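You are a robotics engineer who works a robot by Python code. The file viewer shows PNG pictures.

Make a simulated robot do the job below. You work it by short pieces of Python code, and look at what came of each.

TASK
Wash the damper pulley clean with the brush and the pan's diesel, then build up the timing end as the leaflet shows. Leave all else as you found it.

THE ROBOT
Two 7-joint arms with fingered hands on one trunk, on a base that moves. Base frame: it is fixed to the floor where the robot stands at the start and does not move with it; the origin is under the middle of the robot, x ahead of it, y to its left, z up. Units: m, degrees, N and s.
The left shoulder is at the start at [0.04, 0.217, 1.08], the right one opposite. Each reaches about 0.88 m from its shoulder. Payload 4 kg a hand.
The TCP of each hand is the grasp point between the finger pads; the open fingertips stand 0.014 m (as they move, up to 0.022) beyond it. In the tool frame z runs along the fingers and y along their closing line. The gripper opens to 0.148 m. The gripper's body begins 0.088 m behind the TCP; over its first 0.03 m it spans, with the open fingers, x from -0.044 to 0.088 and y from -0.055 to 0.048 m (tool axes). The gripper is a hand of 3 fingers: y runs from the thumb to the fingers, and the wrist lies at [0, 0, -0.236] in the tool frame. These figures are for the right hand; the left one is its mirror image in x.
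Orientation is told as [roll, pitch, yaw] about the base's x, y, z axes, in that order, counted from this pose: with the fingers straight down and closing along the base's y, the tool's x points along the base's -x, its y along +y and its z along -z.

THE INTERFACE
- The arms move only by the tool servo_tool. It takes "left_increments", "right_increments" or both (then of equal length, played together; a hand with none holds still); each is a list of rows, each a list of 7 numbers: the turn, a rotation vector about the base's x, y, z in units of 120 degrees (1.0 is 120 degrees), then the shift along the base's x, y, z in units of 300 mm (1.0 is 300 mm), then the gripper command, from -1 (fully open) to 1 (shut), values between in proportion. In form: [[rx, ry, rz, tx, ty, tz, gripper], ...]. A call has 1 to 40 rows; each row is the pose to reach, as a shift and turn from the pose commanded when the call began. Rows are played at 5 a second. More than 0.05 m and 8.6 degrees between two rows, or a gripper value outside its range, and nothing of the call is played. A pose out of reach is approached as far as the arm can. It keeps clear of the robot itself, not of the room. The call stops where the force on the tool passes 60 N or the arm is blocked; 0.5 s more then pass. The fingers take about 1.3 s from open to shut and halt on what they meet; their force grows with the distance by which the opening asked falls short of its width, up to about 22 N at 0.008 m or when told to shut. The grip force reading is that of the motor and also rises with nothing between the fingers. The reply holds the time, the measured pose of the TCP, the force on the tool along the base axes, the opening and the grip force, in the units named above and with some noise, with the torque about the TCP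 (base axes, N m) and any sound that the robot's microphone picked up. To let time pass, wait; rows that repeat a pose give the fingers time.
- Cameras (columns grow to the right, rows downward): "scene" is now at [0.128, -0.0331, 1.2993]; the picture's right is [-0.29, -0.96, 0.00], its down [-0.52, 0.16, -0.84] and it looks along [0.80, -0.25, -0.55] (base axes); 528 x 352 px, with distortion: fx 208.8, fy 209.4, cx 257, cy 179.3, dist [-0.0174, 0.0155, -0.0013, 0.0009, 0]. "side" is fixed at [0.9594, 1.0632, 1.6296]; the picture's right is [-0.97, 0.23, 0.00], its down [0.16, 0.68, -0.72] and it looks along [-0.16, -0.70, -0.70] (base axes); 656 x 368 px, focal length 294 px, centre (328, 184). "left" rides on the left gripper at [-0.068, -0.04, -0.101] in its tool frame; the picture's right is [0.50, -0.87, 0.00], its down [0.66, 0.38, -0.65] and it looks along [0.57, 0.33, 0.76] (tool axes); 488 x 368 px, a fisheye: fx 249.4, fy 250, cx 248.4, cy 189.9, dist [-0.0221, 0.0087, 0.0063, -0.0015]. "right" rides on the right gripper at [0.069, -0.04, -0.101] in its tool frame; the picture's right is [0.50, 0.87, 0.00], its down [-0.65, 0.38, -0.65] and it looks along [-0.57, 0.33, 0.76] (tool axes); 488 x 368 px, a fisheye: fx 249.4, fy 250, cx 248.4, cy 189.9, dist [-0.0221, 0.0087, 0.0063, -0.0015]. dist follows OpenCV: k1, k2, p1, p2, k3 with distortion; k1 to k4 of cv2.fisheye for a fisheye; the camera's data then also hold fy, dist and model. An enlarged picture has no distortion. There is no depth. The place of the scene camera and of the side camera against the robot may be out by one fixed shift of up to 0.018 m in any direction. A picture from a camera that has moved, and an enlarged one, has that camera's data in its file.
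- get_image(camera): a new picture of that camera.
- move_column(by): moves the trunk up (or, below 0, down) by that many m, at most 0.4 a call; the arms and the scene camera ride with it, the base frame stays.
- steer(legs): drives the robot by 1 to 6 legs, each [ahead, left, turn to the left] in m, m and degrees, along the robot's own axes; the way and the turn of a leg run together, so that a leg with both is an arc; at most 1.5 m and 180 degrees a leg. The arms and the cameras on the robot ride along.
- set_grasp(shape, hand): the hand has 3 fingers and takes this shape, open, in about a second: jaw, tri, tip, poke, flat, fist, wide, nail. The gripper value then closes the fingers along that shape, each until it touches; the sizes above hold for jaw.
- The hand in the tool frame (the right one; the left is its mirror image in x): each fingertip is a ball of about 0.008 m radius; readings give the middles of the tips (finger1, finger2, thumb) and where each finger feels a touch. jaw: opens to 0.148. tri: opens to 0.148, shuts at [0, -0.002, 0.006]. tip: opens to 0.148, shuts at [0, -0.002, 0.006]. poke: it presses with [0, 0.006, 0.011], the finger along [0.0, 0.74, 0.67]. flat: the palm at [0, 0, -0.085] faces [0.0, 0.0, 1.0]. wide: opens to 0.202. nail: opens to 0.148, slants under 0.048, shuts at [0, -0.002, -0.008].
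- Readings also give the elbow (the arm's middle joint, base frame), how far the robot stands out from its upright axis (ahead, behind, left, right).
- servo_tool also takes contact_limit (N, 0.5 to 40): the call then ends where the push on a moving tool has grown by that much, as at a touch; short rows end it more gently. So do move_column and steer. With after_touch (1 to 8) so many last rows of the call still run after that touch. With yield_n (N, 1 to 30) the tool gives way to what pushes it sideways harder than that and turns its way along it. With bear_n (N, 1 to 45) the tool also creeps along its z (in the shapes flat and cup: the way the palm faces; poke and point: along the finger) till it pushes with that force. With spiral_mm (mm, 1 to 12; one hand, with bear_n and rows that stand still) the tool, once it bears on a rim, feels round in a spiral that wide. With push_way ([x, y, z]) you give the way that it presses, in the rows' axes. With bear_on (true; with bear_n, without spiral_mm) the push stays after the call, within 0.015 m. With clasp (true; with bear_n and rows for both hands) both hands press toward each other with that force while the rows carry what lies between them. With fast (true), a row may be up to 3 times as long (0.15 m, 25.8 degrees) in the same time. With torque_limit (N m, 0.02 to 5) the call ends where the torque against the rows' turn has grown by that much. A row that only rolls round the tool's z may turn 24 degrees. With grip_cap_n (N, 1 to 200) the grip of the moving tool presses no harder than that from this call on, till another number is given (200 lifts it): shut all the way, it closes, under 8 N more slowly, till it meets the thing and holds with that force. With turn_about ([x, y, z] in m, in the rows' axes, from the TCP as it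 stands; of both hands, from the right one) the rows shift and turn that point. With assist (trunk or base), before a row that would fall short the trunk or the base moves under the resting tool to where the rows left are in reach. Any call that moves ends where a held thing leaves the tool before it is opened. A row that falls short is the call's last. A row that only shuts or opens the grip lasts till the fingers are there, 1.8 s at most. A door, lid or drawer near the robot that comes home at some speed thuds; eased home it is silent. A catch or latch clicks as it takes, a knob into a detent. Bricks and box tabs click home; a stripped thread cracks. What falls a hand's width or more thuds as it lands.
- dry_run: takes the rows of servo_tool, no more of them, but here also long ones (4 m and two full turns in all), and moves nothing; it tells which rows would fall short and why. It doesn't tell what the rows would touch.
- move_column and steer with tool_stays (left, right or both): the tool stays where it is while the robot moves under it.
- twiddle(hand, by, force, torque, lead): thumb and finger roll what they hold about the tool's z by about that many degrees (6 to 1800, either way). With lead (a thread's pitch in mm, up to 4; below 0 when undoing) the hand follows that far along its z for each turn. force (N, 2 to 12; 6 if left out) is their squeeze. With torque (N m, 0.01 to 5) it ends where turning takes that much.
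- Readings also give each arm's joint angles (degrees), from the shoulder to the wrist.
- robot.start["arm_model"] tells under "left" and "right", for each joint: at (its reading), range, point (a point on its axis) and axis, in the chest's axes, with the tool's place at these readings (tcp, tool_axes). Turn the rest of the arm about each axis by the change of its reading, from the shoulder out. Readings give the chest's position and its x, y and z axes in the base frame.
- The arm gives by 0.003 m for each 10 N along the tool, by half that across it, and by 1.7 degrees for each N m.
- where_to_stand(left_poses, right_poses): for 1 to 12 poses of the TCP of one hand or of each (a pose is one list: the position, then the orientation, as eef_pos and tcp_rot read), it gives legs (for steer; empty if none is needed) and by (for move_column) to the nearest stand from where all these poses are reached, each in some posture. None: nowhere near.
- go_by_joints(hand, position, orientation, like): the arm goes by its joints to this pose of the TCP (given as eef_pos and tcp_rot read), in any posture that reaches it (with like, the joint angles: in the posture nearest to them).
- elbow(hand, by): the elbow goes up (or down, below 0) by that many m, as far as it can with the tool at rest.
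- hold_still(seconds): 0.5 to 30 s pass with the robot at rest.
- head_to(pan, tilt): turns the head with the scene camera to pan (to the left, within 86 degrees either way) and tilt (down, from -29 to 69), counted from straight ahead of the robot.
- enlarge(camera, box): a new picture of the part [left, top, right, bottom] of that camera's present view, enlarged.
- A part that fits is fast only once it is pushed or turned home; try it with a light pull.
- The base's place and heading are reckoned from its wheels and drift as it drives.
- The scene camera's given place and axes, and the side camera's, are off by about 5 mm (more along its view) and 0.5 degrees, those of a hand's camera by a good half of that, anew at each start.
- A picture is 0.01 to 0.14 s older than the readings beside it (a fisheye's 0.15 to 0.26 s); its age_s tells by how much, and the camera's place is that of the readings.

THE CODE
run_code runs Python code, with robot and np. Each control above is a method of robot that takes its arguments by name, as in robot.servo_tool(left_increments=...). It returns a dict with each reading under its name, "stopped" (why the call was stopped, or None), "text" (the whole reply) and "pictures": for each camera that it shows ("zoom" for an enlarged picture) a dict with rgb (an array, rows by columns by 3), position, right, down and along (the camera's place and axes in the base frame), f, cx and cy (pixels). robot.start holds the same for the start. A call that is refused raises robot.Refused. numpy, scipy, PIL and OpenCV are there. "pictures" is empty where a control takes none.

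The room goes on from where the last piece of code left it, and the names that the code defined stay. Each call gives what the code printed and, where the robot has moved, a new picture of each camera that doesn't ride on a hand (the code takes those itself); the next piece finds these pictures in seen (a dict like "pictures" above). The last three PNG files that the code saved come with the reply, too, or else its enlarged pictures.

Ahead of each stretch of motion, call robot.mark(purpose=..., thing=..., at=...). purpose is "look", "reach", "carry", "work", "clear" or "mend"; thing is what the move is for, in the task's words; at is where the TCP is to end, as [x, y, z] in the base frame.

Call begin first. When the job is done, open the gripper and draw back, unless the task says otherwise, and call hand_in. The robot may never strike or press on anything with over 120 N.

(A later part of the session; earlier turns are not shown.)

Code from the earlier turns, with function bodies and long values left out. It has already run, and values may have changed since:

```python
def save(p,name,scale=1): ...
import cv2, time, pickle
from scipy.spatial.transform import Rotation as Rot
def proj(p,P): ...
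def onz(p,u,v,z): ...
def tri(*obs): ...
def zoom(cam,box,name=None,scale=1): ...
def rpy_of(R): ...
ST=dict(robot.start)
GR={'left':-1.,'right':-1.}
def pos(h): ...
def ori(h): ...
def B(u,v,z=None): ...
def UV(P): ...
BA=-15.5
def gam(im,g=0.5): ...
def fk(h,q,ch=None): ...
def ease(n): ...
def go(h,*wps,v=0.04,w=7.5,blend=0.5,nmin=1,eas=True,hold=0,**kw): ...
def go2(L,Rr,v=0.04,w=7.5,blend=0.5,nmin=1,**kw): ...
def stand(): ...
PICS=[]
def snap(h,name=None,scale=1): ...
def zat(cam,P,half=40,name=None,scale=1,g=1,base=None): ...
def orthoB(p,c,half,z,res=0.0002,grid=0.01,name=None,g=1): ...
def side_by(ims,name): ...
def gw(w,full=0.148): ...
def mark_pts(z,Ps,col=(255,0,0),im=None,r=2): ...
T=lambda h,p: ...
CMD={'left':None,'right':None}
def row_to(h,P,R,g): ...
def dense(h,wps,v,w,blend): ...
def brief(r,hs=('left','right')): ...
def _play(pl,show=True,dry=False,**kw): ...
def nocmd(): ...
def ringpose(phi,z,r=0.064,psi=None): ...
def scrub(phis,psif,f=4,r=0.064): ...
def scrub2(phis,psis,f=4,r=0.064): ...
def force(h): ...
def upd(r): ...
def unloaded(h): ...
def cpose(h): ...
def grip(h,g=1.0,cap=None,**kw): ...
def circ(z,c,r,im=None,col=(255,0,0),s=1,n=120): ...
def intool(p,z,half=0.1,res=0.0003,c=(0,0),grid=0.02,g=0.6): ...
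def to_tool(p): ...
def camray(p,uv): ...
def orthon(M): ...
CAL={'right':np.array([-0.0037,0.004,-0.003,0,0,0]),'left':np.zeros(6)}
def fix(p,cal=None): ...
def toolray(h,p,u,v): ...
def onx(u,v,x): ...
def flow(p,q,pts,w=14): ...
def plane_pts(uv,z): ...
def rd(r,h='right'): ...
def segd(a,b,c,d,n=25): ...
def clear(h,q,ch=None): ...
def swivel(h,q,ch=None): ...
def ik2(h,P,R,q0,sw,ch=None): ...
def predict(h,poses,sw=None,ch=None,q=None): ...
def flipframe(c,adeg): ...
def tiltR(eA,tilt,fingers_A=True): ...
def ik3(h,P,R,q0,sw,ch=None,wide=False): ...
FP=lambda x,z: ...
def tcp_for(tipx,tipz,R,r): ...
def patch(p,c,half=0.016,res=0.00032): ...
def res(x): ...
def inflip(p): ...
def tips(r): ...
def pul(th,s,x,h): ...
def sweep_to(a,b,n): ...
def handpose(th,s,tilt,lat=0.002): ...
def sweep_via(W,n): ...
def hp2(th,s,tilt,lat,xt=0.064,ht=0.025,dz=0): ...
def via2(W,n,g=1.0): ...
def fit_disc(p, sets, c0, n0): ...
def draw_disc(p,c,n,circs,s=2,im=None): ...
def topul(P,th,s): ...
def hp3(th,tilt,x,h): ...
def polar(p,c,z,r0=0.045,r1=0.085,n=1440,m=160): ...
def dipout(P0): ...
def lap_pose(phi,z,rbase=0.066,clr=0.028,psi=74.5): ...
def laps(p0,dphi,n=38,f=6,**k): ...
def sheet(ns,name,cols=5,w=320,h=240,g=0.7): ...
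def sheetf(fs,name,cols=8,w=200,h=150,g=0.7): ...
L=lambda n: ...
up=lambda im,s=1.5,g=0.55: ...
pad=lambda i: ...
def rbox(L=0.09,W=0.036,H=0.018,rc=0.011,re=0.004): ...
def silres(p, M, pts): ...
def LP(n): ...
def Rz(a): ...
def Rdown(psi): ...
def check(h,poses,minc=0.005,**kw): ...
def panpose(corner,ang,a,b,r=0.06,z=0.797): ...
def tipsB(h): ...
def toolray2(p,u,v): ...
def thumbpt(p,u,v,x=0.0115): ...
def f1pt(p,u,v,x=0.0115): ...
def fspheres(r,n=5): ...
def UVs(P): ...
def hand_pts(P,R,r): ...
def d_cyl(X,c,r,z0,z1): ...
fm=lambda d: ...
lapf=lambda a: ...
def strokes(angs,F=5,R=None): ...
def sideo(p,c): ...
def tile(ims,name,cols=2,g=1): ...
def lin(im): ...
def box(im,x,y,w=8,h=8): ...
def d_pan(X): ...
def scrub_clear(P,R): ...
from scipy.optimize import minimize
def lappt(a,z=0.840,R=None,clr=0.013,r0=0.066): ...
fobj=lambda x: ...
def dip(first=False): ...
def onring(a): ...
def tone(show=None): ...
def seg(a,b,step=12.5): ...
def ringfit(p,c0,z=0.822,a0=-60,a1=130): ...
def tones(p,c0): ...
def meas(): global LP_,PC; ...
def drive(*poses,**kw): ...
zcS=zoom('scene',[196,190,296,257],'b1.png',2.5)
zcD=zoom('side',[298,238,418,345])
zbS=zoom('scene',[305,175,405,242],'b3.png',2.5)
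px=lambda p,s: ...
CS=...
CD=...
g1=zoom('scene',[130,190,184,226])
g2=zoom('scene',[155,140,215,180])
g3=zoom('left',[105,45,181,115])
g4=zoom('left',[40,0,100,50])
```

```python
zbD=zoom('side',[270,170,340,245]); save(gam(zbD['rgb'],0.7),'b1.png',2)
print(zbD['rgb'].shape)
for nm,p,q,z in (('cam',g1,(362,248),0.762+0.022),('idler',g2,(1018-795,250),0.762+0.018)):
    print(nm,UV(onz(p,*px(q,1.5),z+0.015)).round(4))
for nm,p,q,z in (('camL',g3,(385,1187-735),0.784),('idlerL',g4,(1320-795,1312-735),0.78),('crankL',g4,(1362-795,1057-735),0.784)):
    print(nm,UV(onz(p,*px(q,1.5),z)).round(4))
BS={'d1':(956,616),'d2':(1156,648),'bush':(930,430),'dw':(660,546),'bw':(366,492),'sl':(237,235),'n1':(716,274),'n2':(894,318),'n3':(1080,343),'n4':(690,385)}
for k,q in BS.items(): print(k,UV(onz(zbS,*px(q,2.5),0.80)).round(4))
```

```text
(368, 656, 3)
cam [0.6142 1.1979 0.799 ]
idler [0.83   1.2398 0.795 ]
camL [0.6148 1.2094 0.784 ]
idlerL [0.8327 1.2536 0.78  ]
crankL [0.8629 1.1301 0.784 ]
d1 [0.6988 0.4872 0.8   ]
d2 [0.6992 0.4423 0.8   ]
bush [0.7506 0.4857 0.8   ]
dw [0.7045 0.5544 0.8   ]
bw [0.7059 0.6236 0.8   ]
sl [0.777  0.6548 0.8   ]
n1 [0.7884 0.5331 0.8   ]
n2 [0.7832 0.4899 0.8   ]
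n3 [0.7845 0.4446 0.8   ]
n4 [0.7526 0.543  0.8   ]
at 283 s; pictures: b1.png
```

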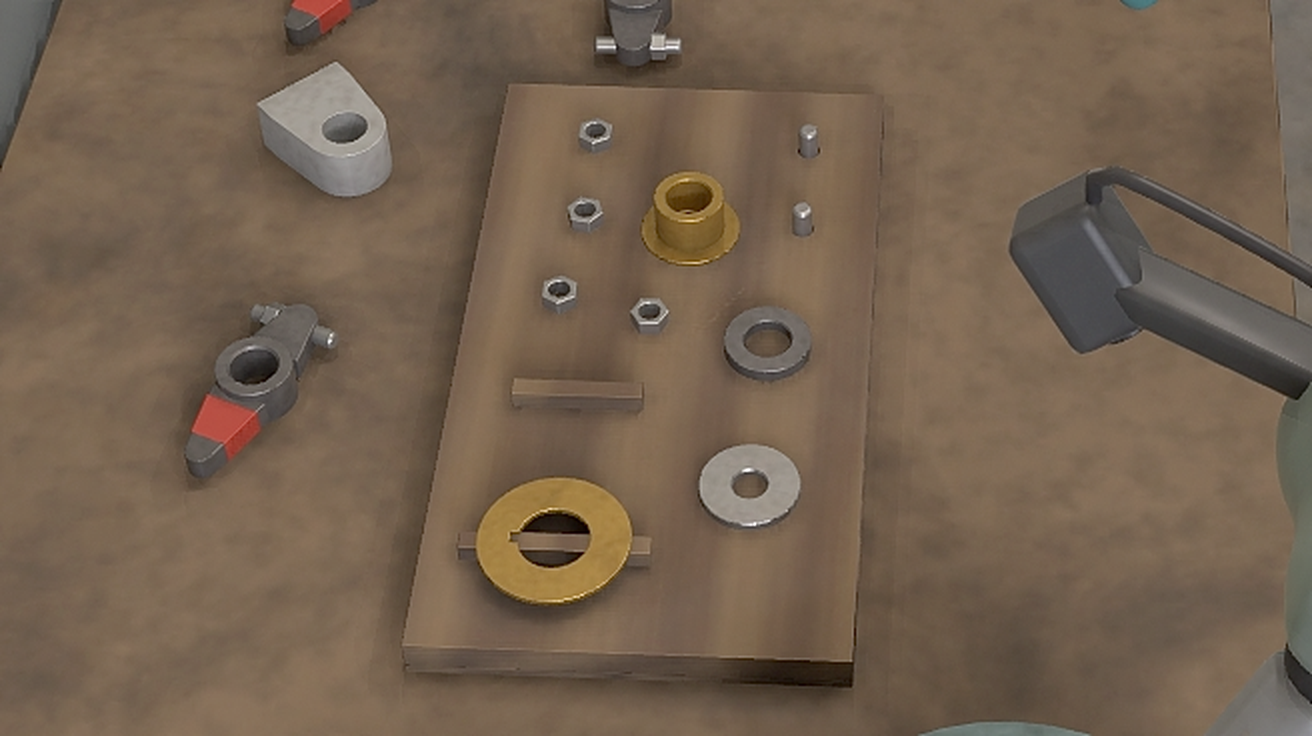

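```python
BD={'d1':(802,208),'d2':(809,131),'bush':(689,191),'dw':(767,338),'bw':(749,483),'sl':(554,538),'n1':(559,289),'n2':(585,209),'n3':(596,130),'n4':(650,311),'d1b':(803,230)}
BS['d1b']=(936,637)
FX={}
for k in BD:
    P,e=tri((zbS,*px(BS[k],2.5)),(zbD,*px(BD[k],2))); FX[k]=P; print(k,UV(P).round(4),e)
for k in CS: FX[k]=tri((zcS,*px(CS[k],2.5)),(zcD,*px(CD[k],2.5)))[0]
Rb_=lambda psi:Rdown(psi+BA)
def reach(h,poses):
    q=np.array(ST[h+'_joint angles']); sw=swivel(h,q)
    for nm,P,R in poses:
        q2,e,m=ik3(h,P,R,q,sw); q2b,eb=ik2(h,P,R,q,sw)
        s=fk(h,q2b)[2]; print(nm,q2b.round(0),'err %.3f'%eb,'wrist d %.3f'%np.linalg.norm(s[5]-s[1]),'el',UV(s[3]).round(2))
reach('right',[('d2',B(0.70,0.44,0.80),Rb_(90)),('n3',B(0.785,0.44,0.79),Rb_(90)),('sl',B(0.777,0.655,0.79),Rb_(90)),('dowF',B(0.562,0.92,0.84),Rb_(90)),('dowB',B(0.675,0.885,0.84),Rb_(90)),('crank',B(0.615,0.97,0.82),Rb_(90)),('cover',B(0.79,0.82,0.80),Rb_(90))])
reach('left',[('camg',B(0.615,1.205,0.78),Rb_(0)),('idler',B(0.83,1.25,0.78),Rb_(0)),('crankg',B(0.863,1.13,0.78),Rb_(0)),('seal',B(0.965,1.045,0.78),Rb_(0)),('cam',B(0.615,0.825,0.82),Rb_(0)),('crank',B(0.615,0.97,0.82),Rb_(0))])
```

```text
d1 [0.7027 0.483  0.8019] [0.0057, 0.0057]
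d2 [0.7029 0.4381 0.8015] [0.0053, 0.0053]
bush [0.7469 0.4871 0.8134] [0.006, 0.006]
dw [0.7119 0.548  0.7966] [0.0059, 0.0059]
bw [0.7136 0.6181 0.7959] [0.0056, 0.0056]
sl [0.781  0.6511 0.802 ] [0.0056, 0.0056]
n1 [0.795  0.5276 0.7986] [0.0056, 0.0056]
n2 [0.79   0.4837 0.7983] [0.0057, 0.0057]
n3 [0.7909 0.4382 0.7983] [0.0054, 0.0054]
n4 [0.7583 0.5379 0.7992] [0.0054, 0.0054]
d1b [0.7028 0.4828 0.7898] [0.0051, 0.0051]
d2 [  72.   54.  -96.   94. -127.   84.   18.] err 0.000 wrist d 0.487 el [0.49 0.29 1.13]
n3 [  74.   41.  -97.   69. -119.   83.    4.] err 0.000 wrist d 0.567 el [0.54 0.34 1.12]
sl [  77.   21. -103.   74. -121.   82.   31.] err 0.000 wrist d 0.552 el [0.6  0.46 1.13]
dowF [  83.  -11. -109.   95. -124.   87.   82.] err 0.000 wrist d 0.481 el [0.61 0.66 1.16]
dowB [  83.   -5. -106.   79. -120.   87.   59.] err 0.000 wrist d 0.537 el [0.62 0.62 1.16]
crank [  80.  -19. -109.   73. -119.   85.   68.] err 0.000 wrist d 0.557 el [0.6  0.71 1.14]
cover [  78.   -5. -106.   50. -114.   84.   31.] err 0.000 wrist d 0.609 el [0.62 0.62 1.13]
camg [  29.   67.  -48.  105. -143.   96.  -87.] err 0.000 wrist d 0.446 el [0.37 1.33 1.08]
idler [  69.   32.  -79.   21. -121.   87. -127.] err 0.000 wrist d 0.644 el [0.58 1.17 1.1 ]
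crankg [  70.   25.  -83.   29. -123.   88. -111.] err 0.000 wrist d 0.638 el [0.6  1.12 1.1 ]
seal [  72.    9.  -72.   11. -132.   79. -110.] err 0.058 wrist d 0.646 el [0.62 1.02 1.11]
cam [  72.   21.  -98.  112. -142.  100.  -27.] err 0.000 wrist d 0.417 el [0.6 1.1 1.1]
crank [  65.   45.  -89.  120. -145.  102.  -44.] err 0.000 wrist d 0.379 el [0.53 1.23 1.09]
at 283 s; pictures: none, as the robot has not moved
```

```python
ZO=np.array([0,0,-0.016])
Pd1=FX['d1']+ZO
robot.mark(purpose='reach',thing='dowel',at=list(Pd1))
r=upd(robot.set_grasp(shape='tip',hand='right')); GR['right']=-1.0; nocmd()
print(ST['right_fingertips'])
r=go2([(B(0.615,1.205,0.90),Rb_(0),-1.0)],[(Pd1+B(-0.06,-0.02,0.09),Rb_(15),gw(0.1)),(Pd1+[0,0,0.06],Rb_(30),gw(0.06))],v=0.04)
print(ST['right_fingertips'])
pr1=snap('right','b1.png',1.5); pl1=snap('left','b2.png',1.5)
```

```text
[[0.0694, 0.0402, 0.0061], [-0.071, 0.0399, 0.0064], [0.0002, -0.0811, 0.0061]]
t=287.7 stop=None
 left uvz=[0.6131 1.2066 0.8993] rot=[0.0, 0.2, -15.8] F=[0.1, 0.6, -0.2] T=[-0.02, -0.02, 0.03] w=0.1478 gf=0.0 el=[0.38 1.35 1.21]
 right uvz=[0.7018 0.4853 0.8453] rot=[0.2, 0.2, 14.4] F=[0.8, 0.5, 0.6] T=[-0.01, 0.05, 0.0] w=0.0592 gf=0.0 el=[0.5  0.3  1.13]
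  stops so far: 1, the hardest at 67 N
[[0.0316, 0.0194, 0.0064], [-0.0332, 0.0187, 0.0061], [-0.0006, -0.0388, 0.0058]]
at 288 s; pictures: scene, side, b1.png, b2.png
```

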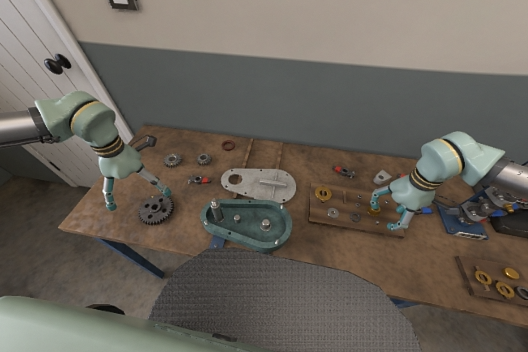

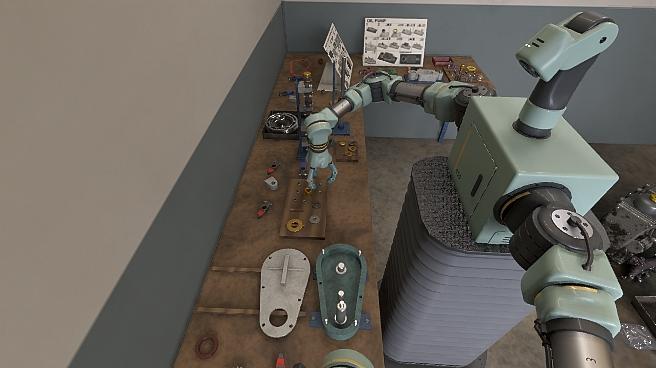

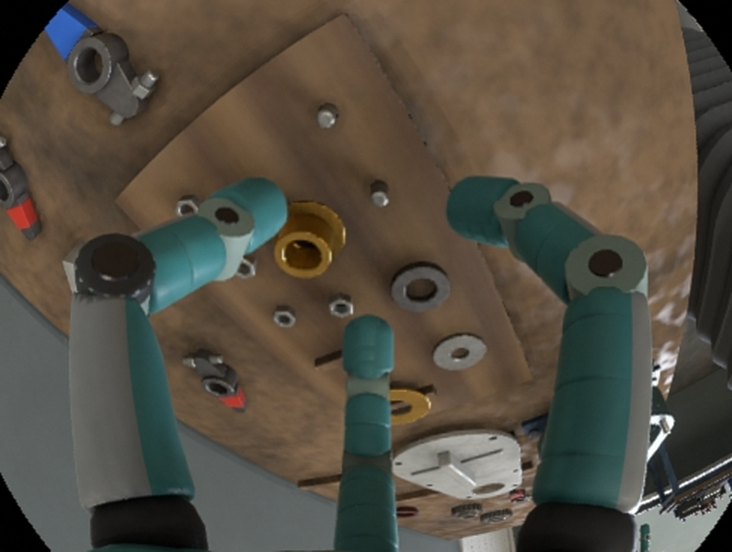

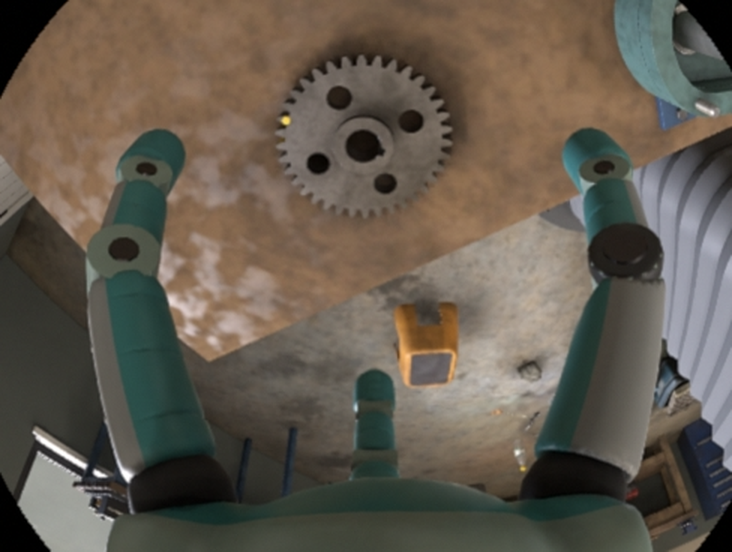

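```python
from scipy.ndimage import map_coordinates
CAL['left']=np.zeros(6)
def hz(h,P,half_m):
    # enlarged picture of hand camera h round the point P
    p=snap(h); PICS.pop(); u,v=proj(fix(p),P); d=np.linalg.norm(np.array(P)-p['position'])
    hy=max(31,int(half_m/d*250*1.15)); hx=int(hy*488/368)
    u=min(max(u,hx),488-hx); v=min(max(v,hy),368-hy)
    z=zoom(h,[round(u-hx),round(v-hy),round(u+hx),round(v+hy)]); z['tcp']=pos(h); z['Rt']=ori(h); z['hand']=h; z['t']=ST['t']
    return z
def cfit(p,c,z,r,search=0.003,dr=0.1,res=None,arc=(0,360),sign=0,half=None,g=0.6,fixr=False):
    # fit a level circle at height z near c (bench uv); returns centre uv, radius, overlay picture
    half=half or r*1.3+search+0.001; res=res or half/200
    im=orthoB(p,c,half,z,res=res,grid=None,g=g); G=cv2.GaussianBlur(im.astype(np.float32),(0,0),max(1.0,0.00008/res))
    A=np.radians(np.arange(arc[0],arc[1],3.0)); e=max(2*res,0.00015)
    def sm(cu,cv,rr):
        y=(c[0]+half-cu-rr*np.cos(A))/res; x=(c[1]+half-cv-rr*np.sin(A))/res
        return np.stack([map_coordinates(G[...,k],[y,x],order=1) for k in range(3)],1)
    def sc(x):
        d=sm(x[0],x[1],x[2]+e)-sm(x[0],x[1],x[2]-e)
        v=np.linalg.norm(d,axis=1) if sign==0 else np.maximum(sign*d.mean(1),0)
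        return -np.sqrt(v+1).mean()
    st=max(search/8,1.5*res); rs=[r] if fixr else np.arange(r*(1-dr),r*(1+dr)+1e-9,max(st,r*dr/2))
    cand=sorted((sc((c[0]+a,c[1]+b,rr)),c[0]+a,c[1]+b,rr) for a in np.arange(-search,search+1e-9,st) for b in np.arange(-search,search+1e-9,st) for rr in rs)[:4]
    best=None
    for cd in cand:
        x0=np.array(cd[1:]); n=2 if fixr else 3
        s=minimize(lambda y:sc(np.r_[y,r] if fixr else y),x0[:n],method='Nelder-Mead',options=dict(initial_simplex=np.vstack([x0[:n],x0[:n]+st*0.7*np.eye(n)]),xatol=1e-5,fatol=1e-3))
        if best is None or s.fun<best.fun: best=s
    x=np.r_[best.x,r] if fixr else best.x; ov=im.copy()
    for a in np.radians(np.arange(arc[0],arc[1],10)):
        cv2.circle(ov,(int(round((c[1]+half-x[1]-x[2]*np.sin(a))/res)),int(round((c[0]+half-x[0]-x[2]*np.cos(a))/res))),1,(255,0,0),-1)
    cv2.putText(ov,'%.4f %.4f r%.4f'%tuple(x),(3,14),0,0.5,(255,255,0),1)
    return x[:2],x[2],ov
OB=[]   # observations for the calibration: (name, raw picture, pixel)
def obs(nm,p,c,z): 
    q=fix(p); OB.append((nm,{k:v for k,v in p.items() if k!='rgb'},proj(q,B(c[0],c[1],z))))
ims=[]
for nm,r_,zt in (('d1',0.003,0.786),('d2',0.003,0.786),('bush',0.0085,0.7975),('dw',0.009,0.780),('bw',0.0065,0.778),('n4',0.004,0.782)):
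    P=FX[nm].copy(); P[2]=zt; z=hz('right',P,0.02)
    c,rr,ov=cfit(fix(z),UV(P)[:2],zt,r_,search=0.007,dr=0.2); ims.append(ov); print(nm,c.round(4),round(rr,4))
tile(ims,'b1.png',3)
```

```text
d1 [0.6977 0.4879] 0.0035
d2 [0.6977 0.4445] 0.0029
bush [0.7451 0.4952] 0.0091
dw [0.7089 0.5533] 0.0107
bw [0.7214 0.6217] 0.0065
n4 [0.7561 0.5437] 0.0035
at 288 s; pictures: b1.png
```

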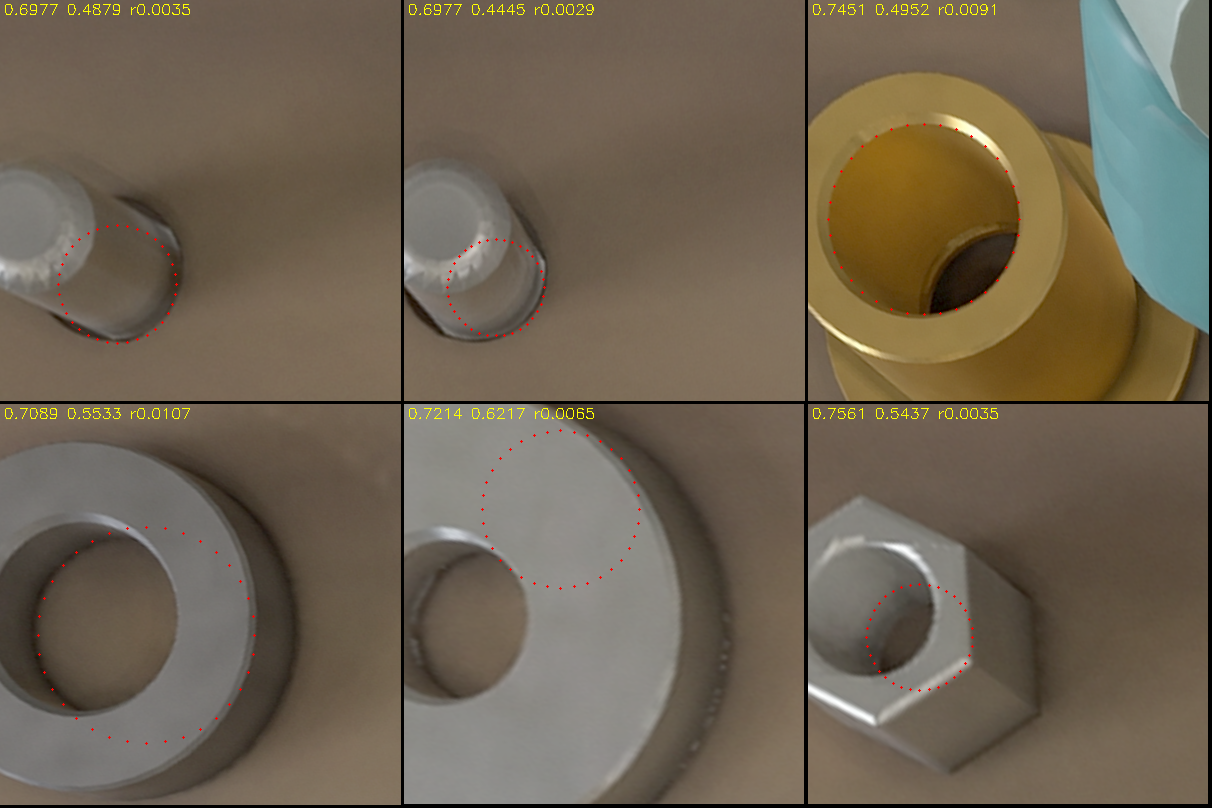

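```python
ims=[]; PT={}
for nm,r_,zt,dr in (('d1',0.004,0.785,0.05),('d2',0.004,0.785,0.05),('bush',0.0137,0.7975,0.08),('dw',0.016,0.780,0.08),('bw',0.018,0.778,0.08),('n4',0.0045,0.782,0.1)):
    P=FX[nm]+B(-0.0015,0.011,0); P[2]=zt; z=hz('right',P,0.025)
    c,rr,ov=cfit(fix(z),UV(P)[:2],zt,r_,search=0.002,dr=dr,half=r_*1.3+0.006); ims.append(ov); print(nm,c.round(4),round(rr,4)); PT[nm]=(z,c,zt,rr)
tile(ims,'b1.png',3)
```

```text
d1 [0.7012 0.4935] 0.0038
d2 [0.7016 0.4479] 0.0041
bush [0.7452 0.4954] 0.0139
dw [0.7107 0.5599] 0.0172
bw [0.7124 0.6311] 0.0193
n4 [0.7579 0.5472] 0.0043
at 288 s; pictures: b1.png
```

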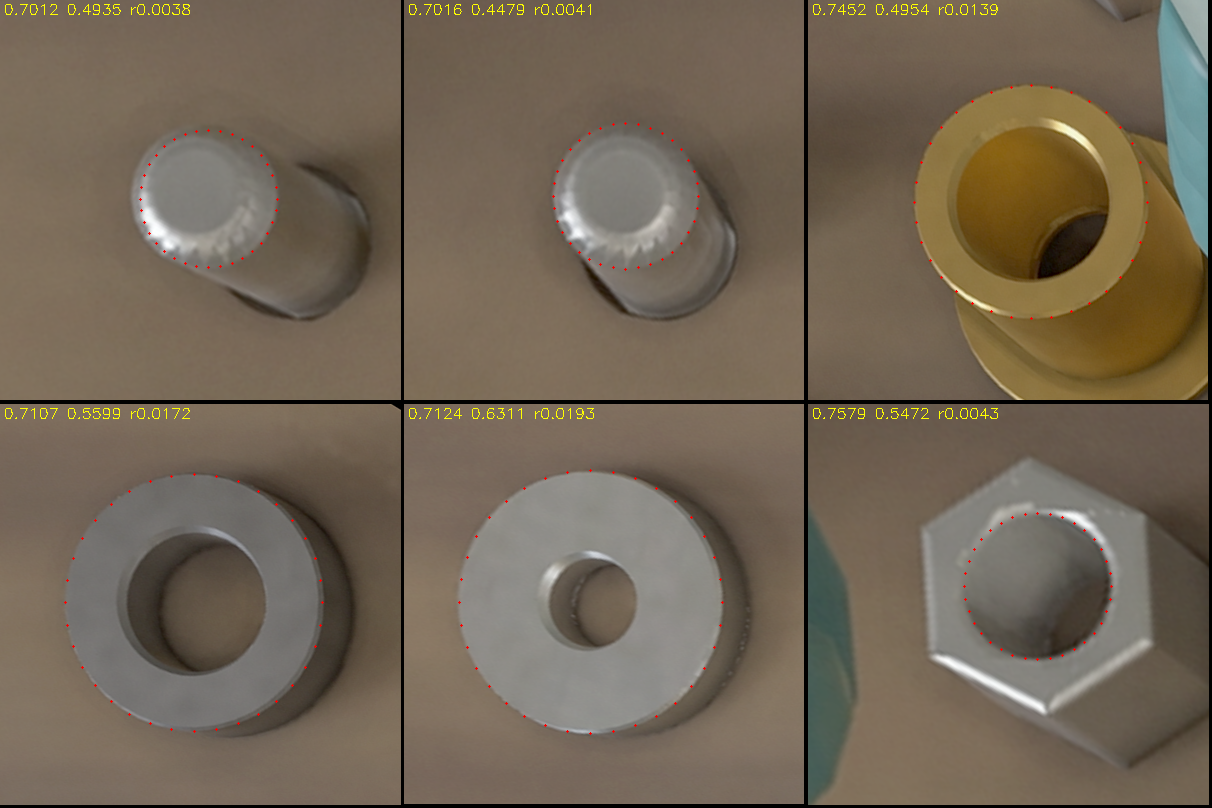

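```python
for nm,(z,c,zt,rr) in PT.items():
    if nm=='d1': c=c+[0.0001,0.0003]
    obs(nm,z,c,zt)
Pg=B(0.7006,0.4925,0.789)
r=go('right',(Pg+[0,0,0.022],Rb_(30),gw(0.036)),v=0.02,hold=1)
ims=[]; PT2={}
for nm,r_,dr in (('d1',0.004,0.05),('d2',0.004,0.05),('dw',0.017,0.04),('bw',0.019,0.04)):
    z0,c0,zt,_=PT[nm]; zt+=0.0025; P=onz(fix(z0),*proj(fix(z0),B(*c0,zt-0.0025)),zt); z=hz('right',P,0.025)
    c,rr,ov=cfit(fix(z),UV(P)[:2],zt,r_,search=0.003,dr=dr,half=r_*1.3+0.006); ims.append(ov); print(nm,UV(P).round(4),c.round(4),round(rr,4)); PT2[nm]=(z,c,zt,rr)
tile(ims,'b1.png',4); pr2=snap('right','b2.png',1.5)
```

```text
t=288.9 stop=None
 right uvz=[0.7007 0.4923 0.8117] rot=[0.2, 0.2, 14.4] F=[0.4, -0.3, -0.4] T=[0.0, 0.0, 0.01] w=0.0351 gf=0.0 el=[0.5  0.3  1.12]
  stops so far: 1, the hardest at 67 N
d1 [0.7006 0.4924 0.7875] [0.7007 0.4955] 0.004
d2 [0.701  0.4474 0.7875] [0.7008 0.4495] 0.0038
dw [0.7099 0.5577 0.7825] [0.71   0.5613] 0.0173
bw [0.7117 0.6279 0.7805] [0.7116 0.6324] 0.0193
at 289 s; pictures: scene, side, b1.png, b2.png
```

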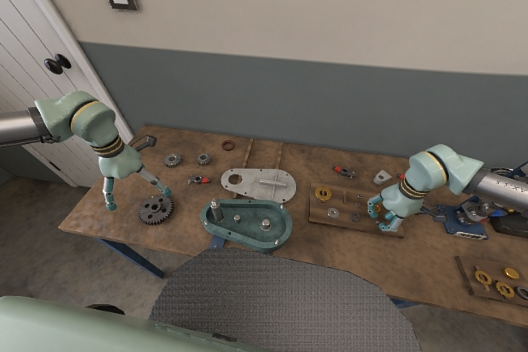

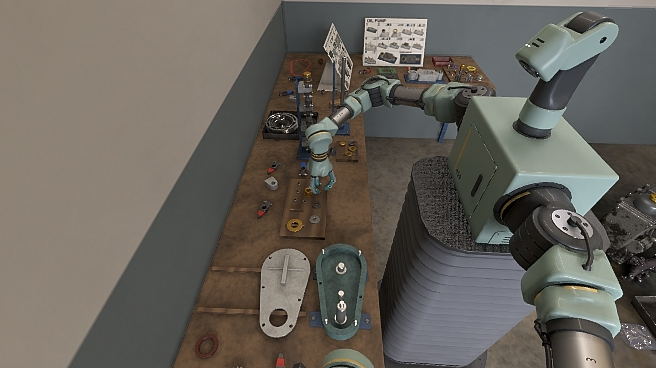

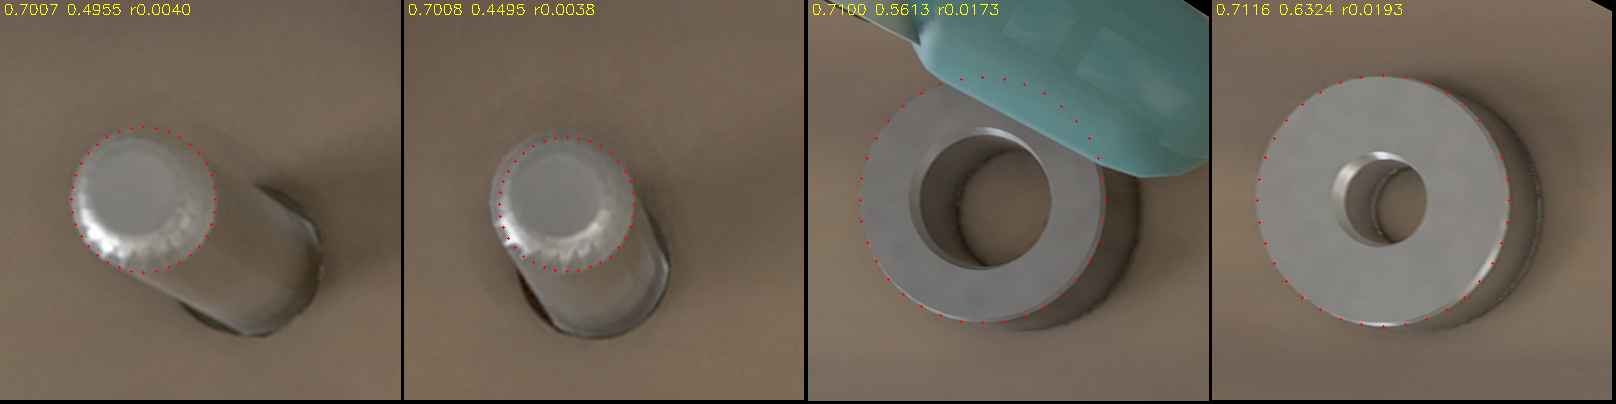

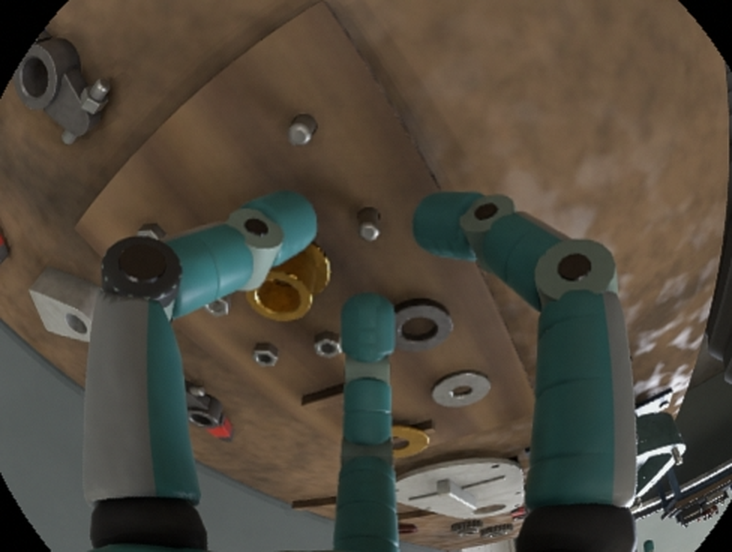

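```python
def rel(h,steps,g=None,rot=None,show=True,**kw):
    # steps: list of cumulative shifts (base axes) from the commanded pose; rot: list of cumulative rotation vectors (deg)
    steps=np.atleast_2d(np.array(steps,float)); n=len(steps); g=GR[h] if g is None else g; gs=[g]*n if np.isscalar(g) else g
    rot=np.zeros((n,3)) if rot is None else np.atleast_2d(rot)
    c=CMD[h]
    r=upd(robot.servo_tool(**{h+'_increments':[list(rot[i]/120)+list(steps[i]/0.3)+[float(np.clip(gs[i],-1,1))] for i in range(n)]},**kw))
    GR[h]=float(np.clip(gs[-1],-1,1)); bad=bool(r['stopped']) or 'out of reach' in r['text'] or any(k in kw for k in('bear_n','yield_n','assist','turn_about'))
    CMD[h]=None if bad or c is None else (c[0]+steps[-1],Rot.from_rotvec(rot[-1],degrees=True).as_matrix()@c[1])
    if show: brief(r,(h,))
    return r
def lin_(d,n,e=True): 
    s=ease(n)[0] if e and n>2 else np.arange(1,n+1)/n
    return np.outer(s,d)
_brief=brief
def brief(r,hs=('left','right')):
    r=dict(r); r['text']='\n'.join(l for l in r['text'].split('\n') if not l.startswith(('stops so far','stopped in row'))); 
    if r.get('stopped'): r['stopped']=r['stopped'][:75]
    _brief(r,hs)
d=B(-0.0006,0.002,0)
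r=rel('right',[d+[0,0,-0.005],d+[0,0,-0.010],d+[0,0,-0.014],d+[0,0,-0.016],d+[0,0,-0.018],d+[0,0,-0.020],d+[0,0,-0.0215]],g=gw(0.022),contact_limit=2)
print(ST['right_fingertips'])
pr3=snap('right','b2.png',1.5); zs_=zat('side',FX['d1'],(14,9),'b1.png',1.2,g=0.7)
```

```text
t=291.2 stop=stopped in row 7 (right hand): the force on the tool changed by as much as 
 right uvz=[0.6982 0.4929 0.7912] rot=[0.3, 0.2, 14.4] F=[-0.4, 0.5, -0.1] T=[-0.02, 0.0, 0.02] w=0.0226 gf=0.1 el=[0.5  0.3  1.11]
   touch=[[0.0155, 0.0097, 0.0153], None, None]
[[0.0174, 0.0085, 0.0059], [-0.0161, 0.0085, 0.006], [0.0, -0.0198, 0.006]]
at 291 s; pictures: scene, side, b2.png, b1.png
```

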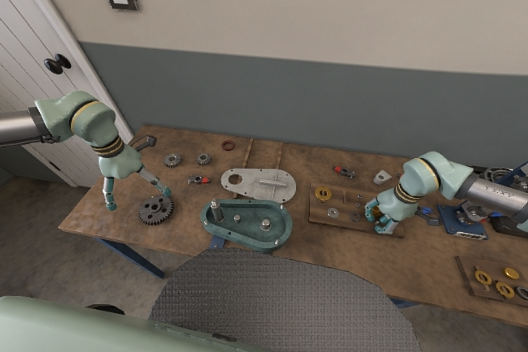

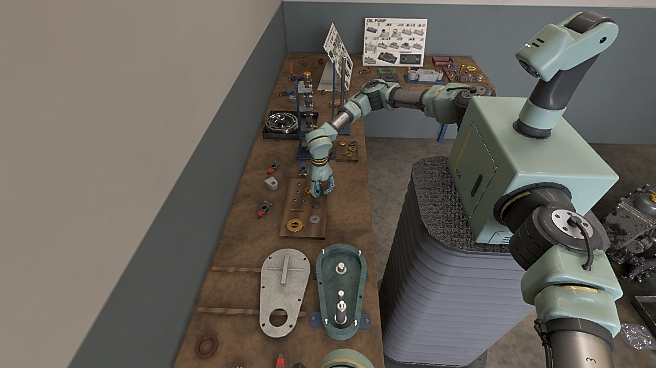

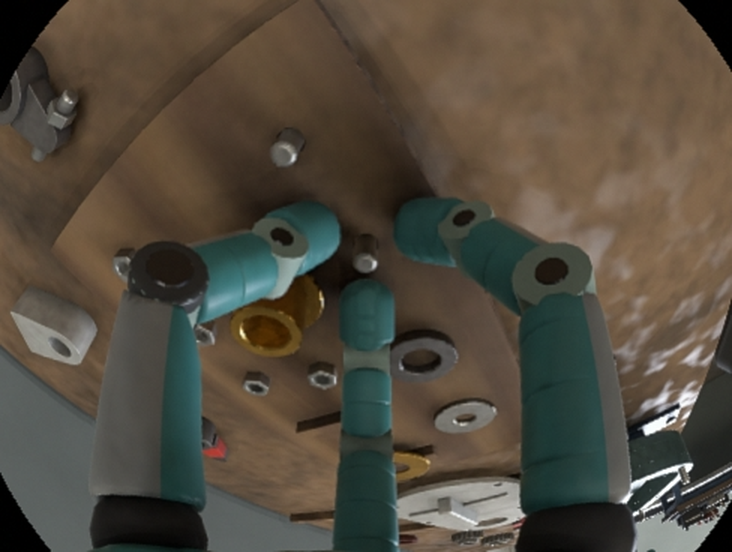

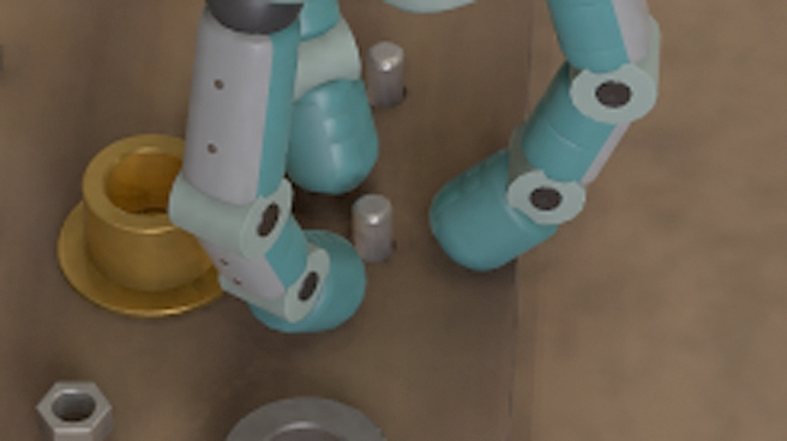

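```python
def tool_of(p,P): return p['Rt'].T@(np.array(P)-p['tcp'])
zt=pos('right')[2]-0.0043
ims=[]
for nm,c0,r_,zz in (('d1',UV(pos('right'))[:2],0.004,zt),('d2',UV(pos('right'))[:2]+[0.0003,-0.045],0.004,zt),('bw',UV(pos('right'))[:2]+[0.011,0.135],0.019,zt-0.007)):
    z=hz('right',B(*c0,zz),0.025); c,rr,ov=cfit(fix(z),c0,zz,r_,search=0.003,dr=0.03,half=r_*1.3+0.006); ims.append(ov); print(nm,c.round(4),round(rr,4),tool_of(z,B(*c,zz)).round(4))
tile(ims,'b1.png',3)
r=rel('right',[[0,0,0.0003]]*4,g=[gw(0.013),gw(0.004),gw(0.0),gw(0.0)],grip_cap_n=10)
print(ST['right_fingertips'])
pr3=snap('right','b2.png',1.5)
```

```text
d1 [0.7005 0.4958] 0.0041 [-0.0034  0.0013  0.0043]
d2 [0.7007 0.4497] 0.0041 [ 0.0193 -0.0387  0.0042]
bw [0.7097 0.6264] 0.0187 [-0.0766  0.1099  0.0116]
t=293.0 stop=None
 right uvz=[0.6981 0.493  0.791 ] rot=[0.2, 0.2, 14.4] F=[-0.16, 0.11, 0.04] T=[0.02, -0.02, 0.0] w=0.0129 gf=9.9 el=[0.5  0.3  1.11]
   touch=[[0.0036, 0.0006, 0.0034], [-0.0037, 0.0002, 0.0035], [-0.0008, -0.0043, 0.0036]]
[[0.0065, 0.0043, 0.0048], [-0.008, 0.005, 0.0033], [-0.0005, -0.0109, 0.0046]]
at 293 s; pictures: scene, side, b1.png, b2.png
```

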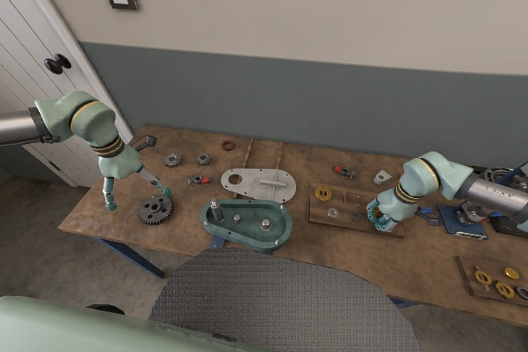

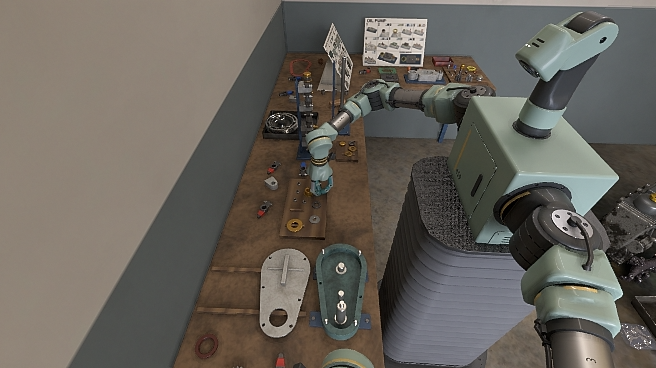

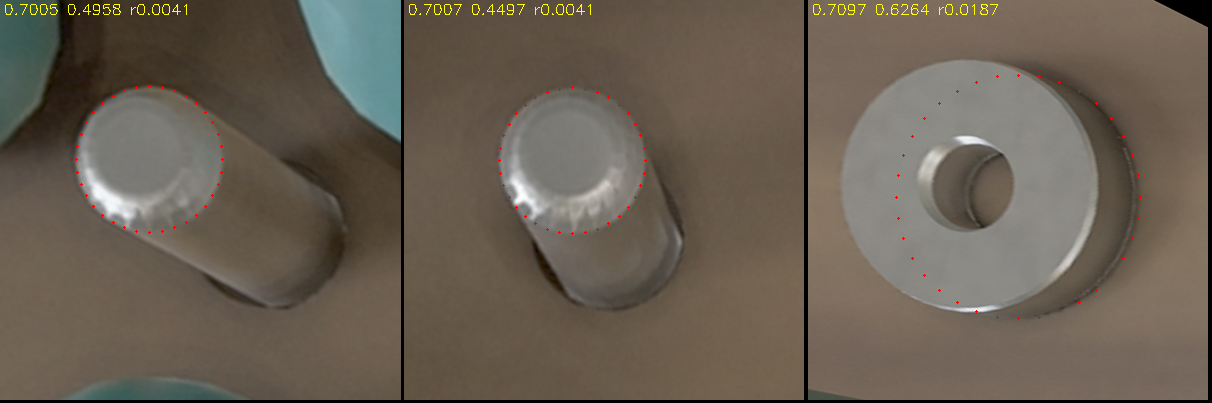

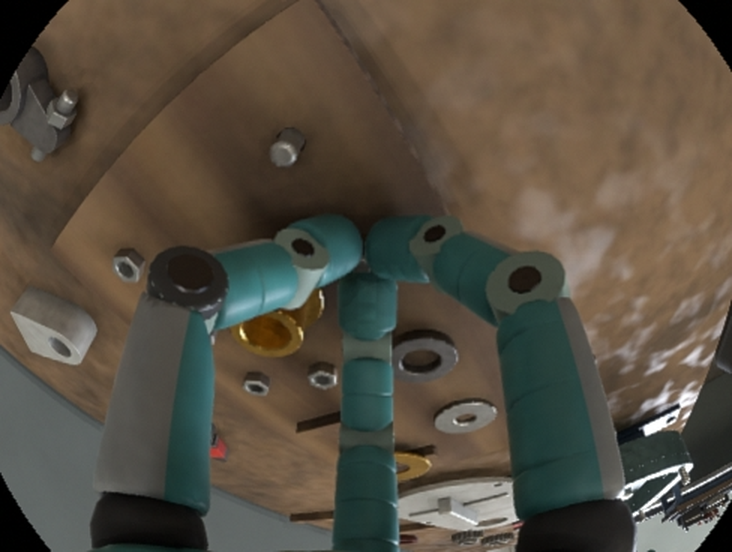

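```python
def rawc(p):
    q=p.get('raw') or p
    return np.array(q['position'],float),np.array([q['right'],q['down'],q['along']],float)
for h in('right','left'):
    S=[p for p in PICS if p.get('hand')==h]
    A=np.array([p['Rt'].T@(rawc(p)[0]-p['tcp']) for p in S]); Rm=Rot.from_matrix([rawc(p)[1]@p['Rt'] for p in S]); 
    print(h,len(S),np.median(A,0).round(5),A.std(0).round(5),(Rm*Rm.mean().inv()).as_rotvec(degrees=True).std(0).round(3)); print(A[-6:].round(4))
    globals()['MNT_'+h]=(np.median(A,0),Rm.mean().as_matrix())
for i in range(5):
    p=robot.get_image(camera='right')['pictures']['right']; c,Rc=rawc(p); R=Rc.T@MNT_right[1]; print(UV(c-R@MNT_right[0]).round(4),np.round(rpy_of(R),2))
for D in (PT,PT2):
    for k,(z,*_) in D.items(): c,Rc=rawc(z); R=Rc.T@MNT_right[1]; print(k,UV(c-R@MNT_right[0]).round(4),np.round(rpy_of(R),2),UV(z['tcp']).round(4))
```

```text
right 49 [ 0.0685 -0.0396 -0.1011] [0.0011 0.0009 0.0008] [0.081 0.079 0.096]
[[ 0.0668 -0.0398 -0.1007]
 [ 0.0679 -0.0394 -0.1007]
 [ 0.068  -0.0408 -0.1005]
 [ 0.0687 -0.0388 -0.1013]
 [ 0.0668 -0.0393 -0.1009]
 [ 0.067  -0.0395 -0.1008]]
left 3 [-0.0674 -0.0401 -0.1027] [0.0007 0.0002 0.0004] [0.032 0.096 0.037]
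[[-0.0687 -0.0401 -0.1019]
 [-0.0674 -0.04   -0.1029]
 [-0.0672 -0.0405 -0.1027]]
[0.6994 0.4939 0.7907] [ 0.26  0.21 14.37]
[0.6994 0.4939 0.7907] [ 0.26  0.21 14.37]
[0.6994 0.4939 0.7907] [ 0.26  0.21 14.37]
[0.6994 0.4939 0.7907] [ 0.26  0.21 14.37]
[0.6994 0.4939 0.7907] [ 0.26  0.21 14.37]
d1 [0.7029 0.4844 0.8447] [ 0.18  0.21 14.37] [0.7018 0.4853 0.8453]
d2 [0.7029 0.4844 0.8447] [ 0.18  0.21 14.37] [0.7018 0.4853 0.8453]
bush [0.7029 0.4844 0.8447] [ 0.18  0.21 14.37] [0.7018 0.4853 0.8453]
dw [0.7029 0.4844 0.8447] [ 0.18  0.21 14.37] [0.7018 0.4853 0.8453]
bw [0.7029 0.4844 0.8447] [ 0.18  0.21 14.37] [0.7018 0.4853 0.8453]
n4 [0.7029 0.4844 0.8447] [ 0.18  0.21 14.37] [0.7018 0.4853 0.8453]
d1 [0.7002 0.4927 0.8118] [ 0.16  0.21 14.36] [0.7007 0.4923 0.8117]
d2 [0.7002 0.4927 0.8118] [ 0.16  0.21 14.36] [0.7007 0.4923 0.8117]
dw [0.7002 0.4927 0.8118] [ 0.16  0.21 14.36] [0.7007 0.4923 0.8117]
bw [0.7002 0.4927 0.8118] [ 0.16  0.21 14.36] [0.7007 0.4923 0.8117]
at 293 s; pictures: none, as the robot has not moved
```

```python
MNT={'right':MNT_right,'left':(np.array([-0.068,-0.04,-0.101]),MNT_left[1])}
CAL['right']=np.array(CAL['right'],float); CAL['right'][2]=0.007
def fix(p,cal=None):
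    h=p['hand']; cal=CAL[h] if cal is None else cal
    c,Rc=rawc(p); q=dict(p); q['raw']=dict(position=c,right=Rc[0],down=Rc[1],along=Rc[2])
    U,_,Vt=np.linalg.svd(Rc.T@MNT[h][1]); R=U@Vt; q['Rt']=R; q['tcp']=c-R@MNT[h][0]
    q['position']=c+R@cal[:3]; dR=R@Rot.from_rotvec(cal[3:]).as_matrix()@R.T
    for k,v in zip(('right','down','along'),Rc): q[k]=dR@v
    return q
def tool_of(p,P): p=fix(p); return p['Rt'].T@(np.array(P)-p['tcp'])
OFF=B(-0.001,0.010,-0.0145)
HB=FX['dowB']+OFF
robot.mark(purpose='carry',thing='dowel',at=list(HB+[0,0,0.016]))
r=rel('right',[[0,0,z] for z in (0.003,0.008,0.016,0.026)],show=True)
nocmd(); P0,R0_=cpose('right')
r=go('right',(P0+B(0,0.02,0.04),R0_),(HB+B(0,-0.15,0.06),Rb_(80)),(HB+[0,0,0.052],Rb_(100)),v=0.04,hold=2)
pr3=snap('right','b2.png',1.5); zs_=zat('side',pos('right')-OFF-[0,0,0.03],(21,14),'b1.png',1.2,g=0.7); zc_=zat('scene',pos('right')-OFF-[0,0,0.03],(24,16),'b3.png',1.5,g=0.7)
```

```text
t=294.3 stop=None
 right uvz=[0.6994 0.4939 0.8192] rot=[0.2, 0.1, 14.4] F=[0.2, 0.3, -0.6] T=[-0.01, 0.05, 0.03] w=0.0123 gf=10.4 el=[0.5  0.3  1.12]
   touch=[[0.0031, 0.0011, 0.0044], [-0.0042, 0.0008, 0.0037], [-0.0007, -0.0057, 0.0032]]
t=297.6 stop=None
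 right uvz=[0.6746 0.8953 0.8779] rot=[-0.1, 0.0, 84.6] F=[0.12, 0.72, -0.33] T=[0.01, 0.02, -0.01] w=0.0122 gf=10.4 el=[0.62 0.62 1.16]
   touch=[[0.0015, 0.0007, 0.0049], [-0.0042, 0.0012, 0.004], [-0.0011, -0.0043, 0.0044]]
at 298 s; pictures: scene, side, b2.png, b1.png, b3.png
```

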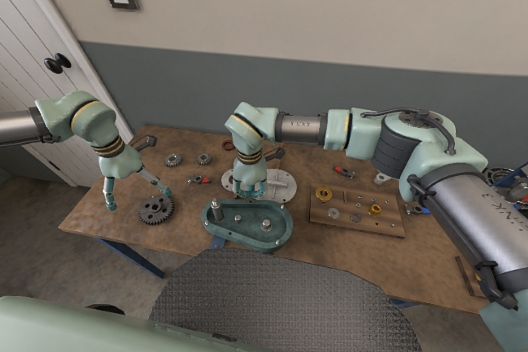

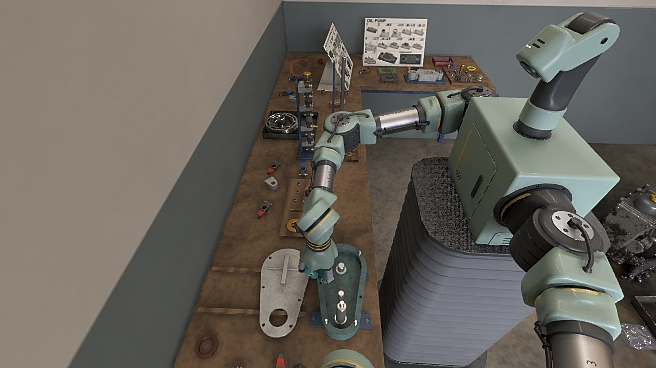

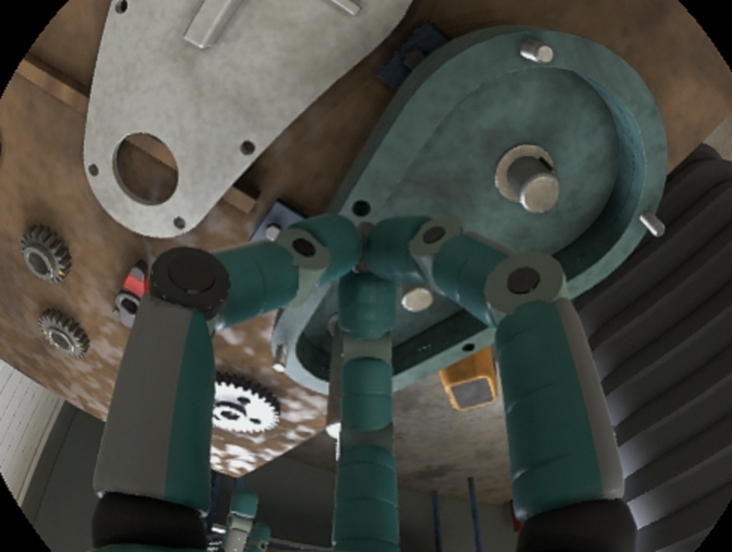

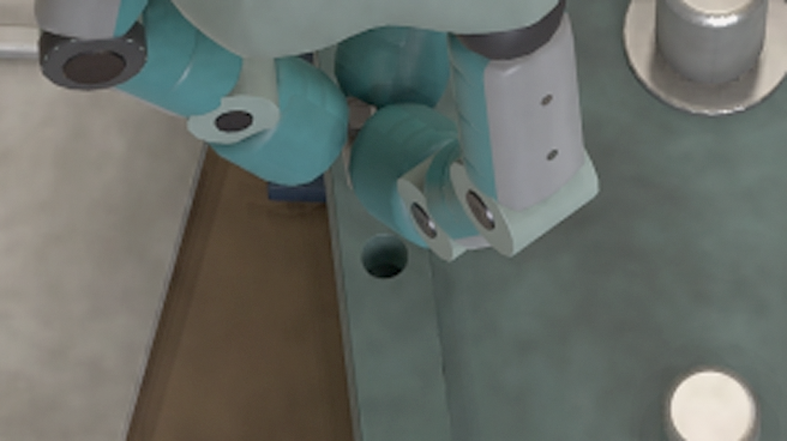

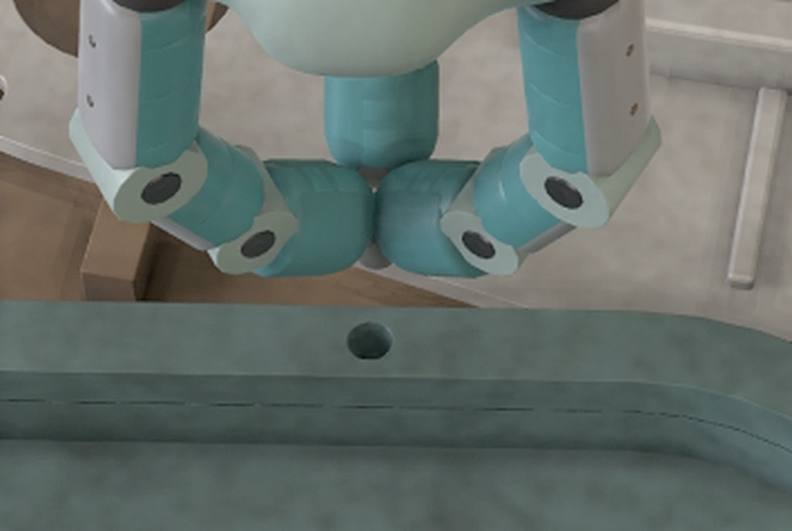

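```python
ims=[]; CO={}
FX['stFR']=B(0.5535,0.7845,0.858); FX['stBL']=B(0.657,0.992,0.8588)
for nm,r_,dr in (('dowB',0.0044,0.08),('dowF',0.0044,0.08),('cam',0.0105,0.1),('camcol',0.0165,0.08),('idler',0.008,0.1),('stBR',0.0035,0.1),('stFR',0.0035,0.1),('stBL',0.0035,0.1)):
    P=FX[nm]+OFF; z=hz('right',P,0.02)
    c,rr,ov=cfit(fix(z),UV(P)[:2],P[2],r_,search=0.004,dr=dr,half=r_*1.3+0.007); ims.append(ov); print(nm,UV(P).round(4),c.round(4),round(rr,4)); CO[nm]=(z,c,P[2],rr)
tile(ims,'b1.png',4); print(UV(fix(z)['tcp']))
```

```text
dowB [0.6735 0.8953 0.8283] [0.6773 0.8972] 0.0044
dowF [0.5611 0.929  0.8282] [0.5622 0.9326] 0.0041
cam [0.6147 0.835  0.827 ] [0.6155 0.8408] 0.0089
camcol [0.6148 0.8341 0.8029] [0.6167 0.8391] 0.0147
idler [0.6146 0.9207 0.8265] [0.6138 0.9253] 0.0078
stBR [0.6709 0.7954 0.8436] [0.6749 0.7975] 0.0032
stFR [0.5525 0.7945 0.8435] [0.559  0.7992] 0.0
stBL [0.656  1.002  0.8443] [0.6525 1.0003] 0.0038
[0.6747 0.8955 0.8778]
at 298 s; pictures: b1.png
```

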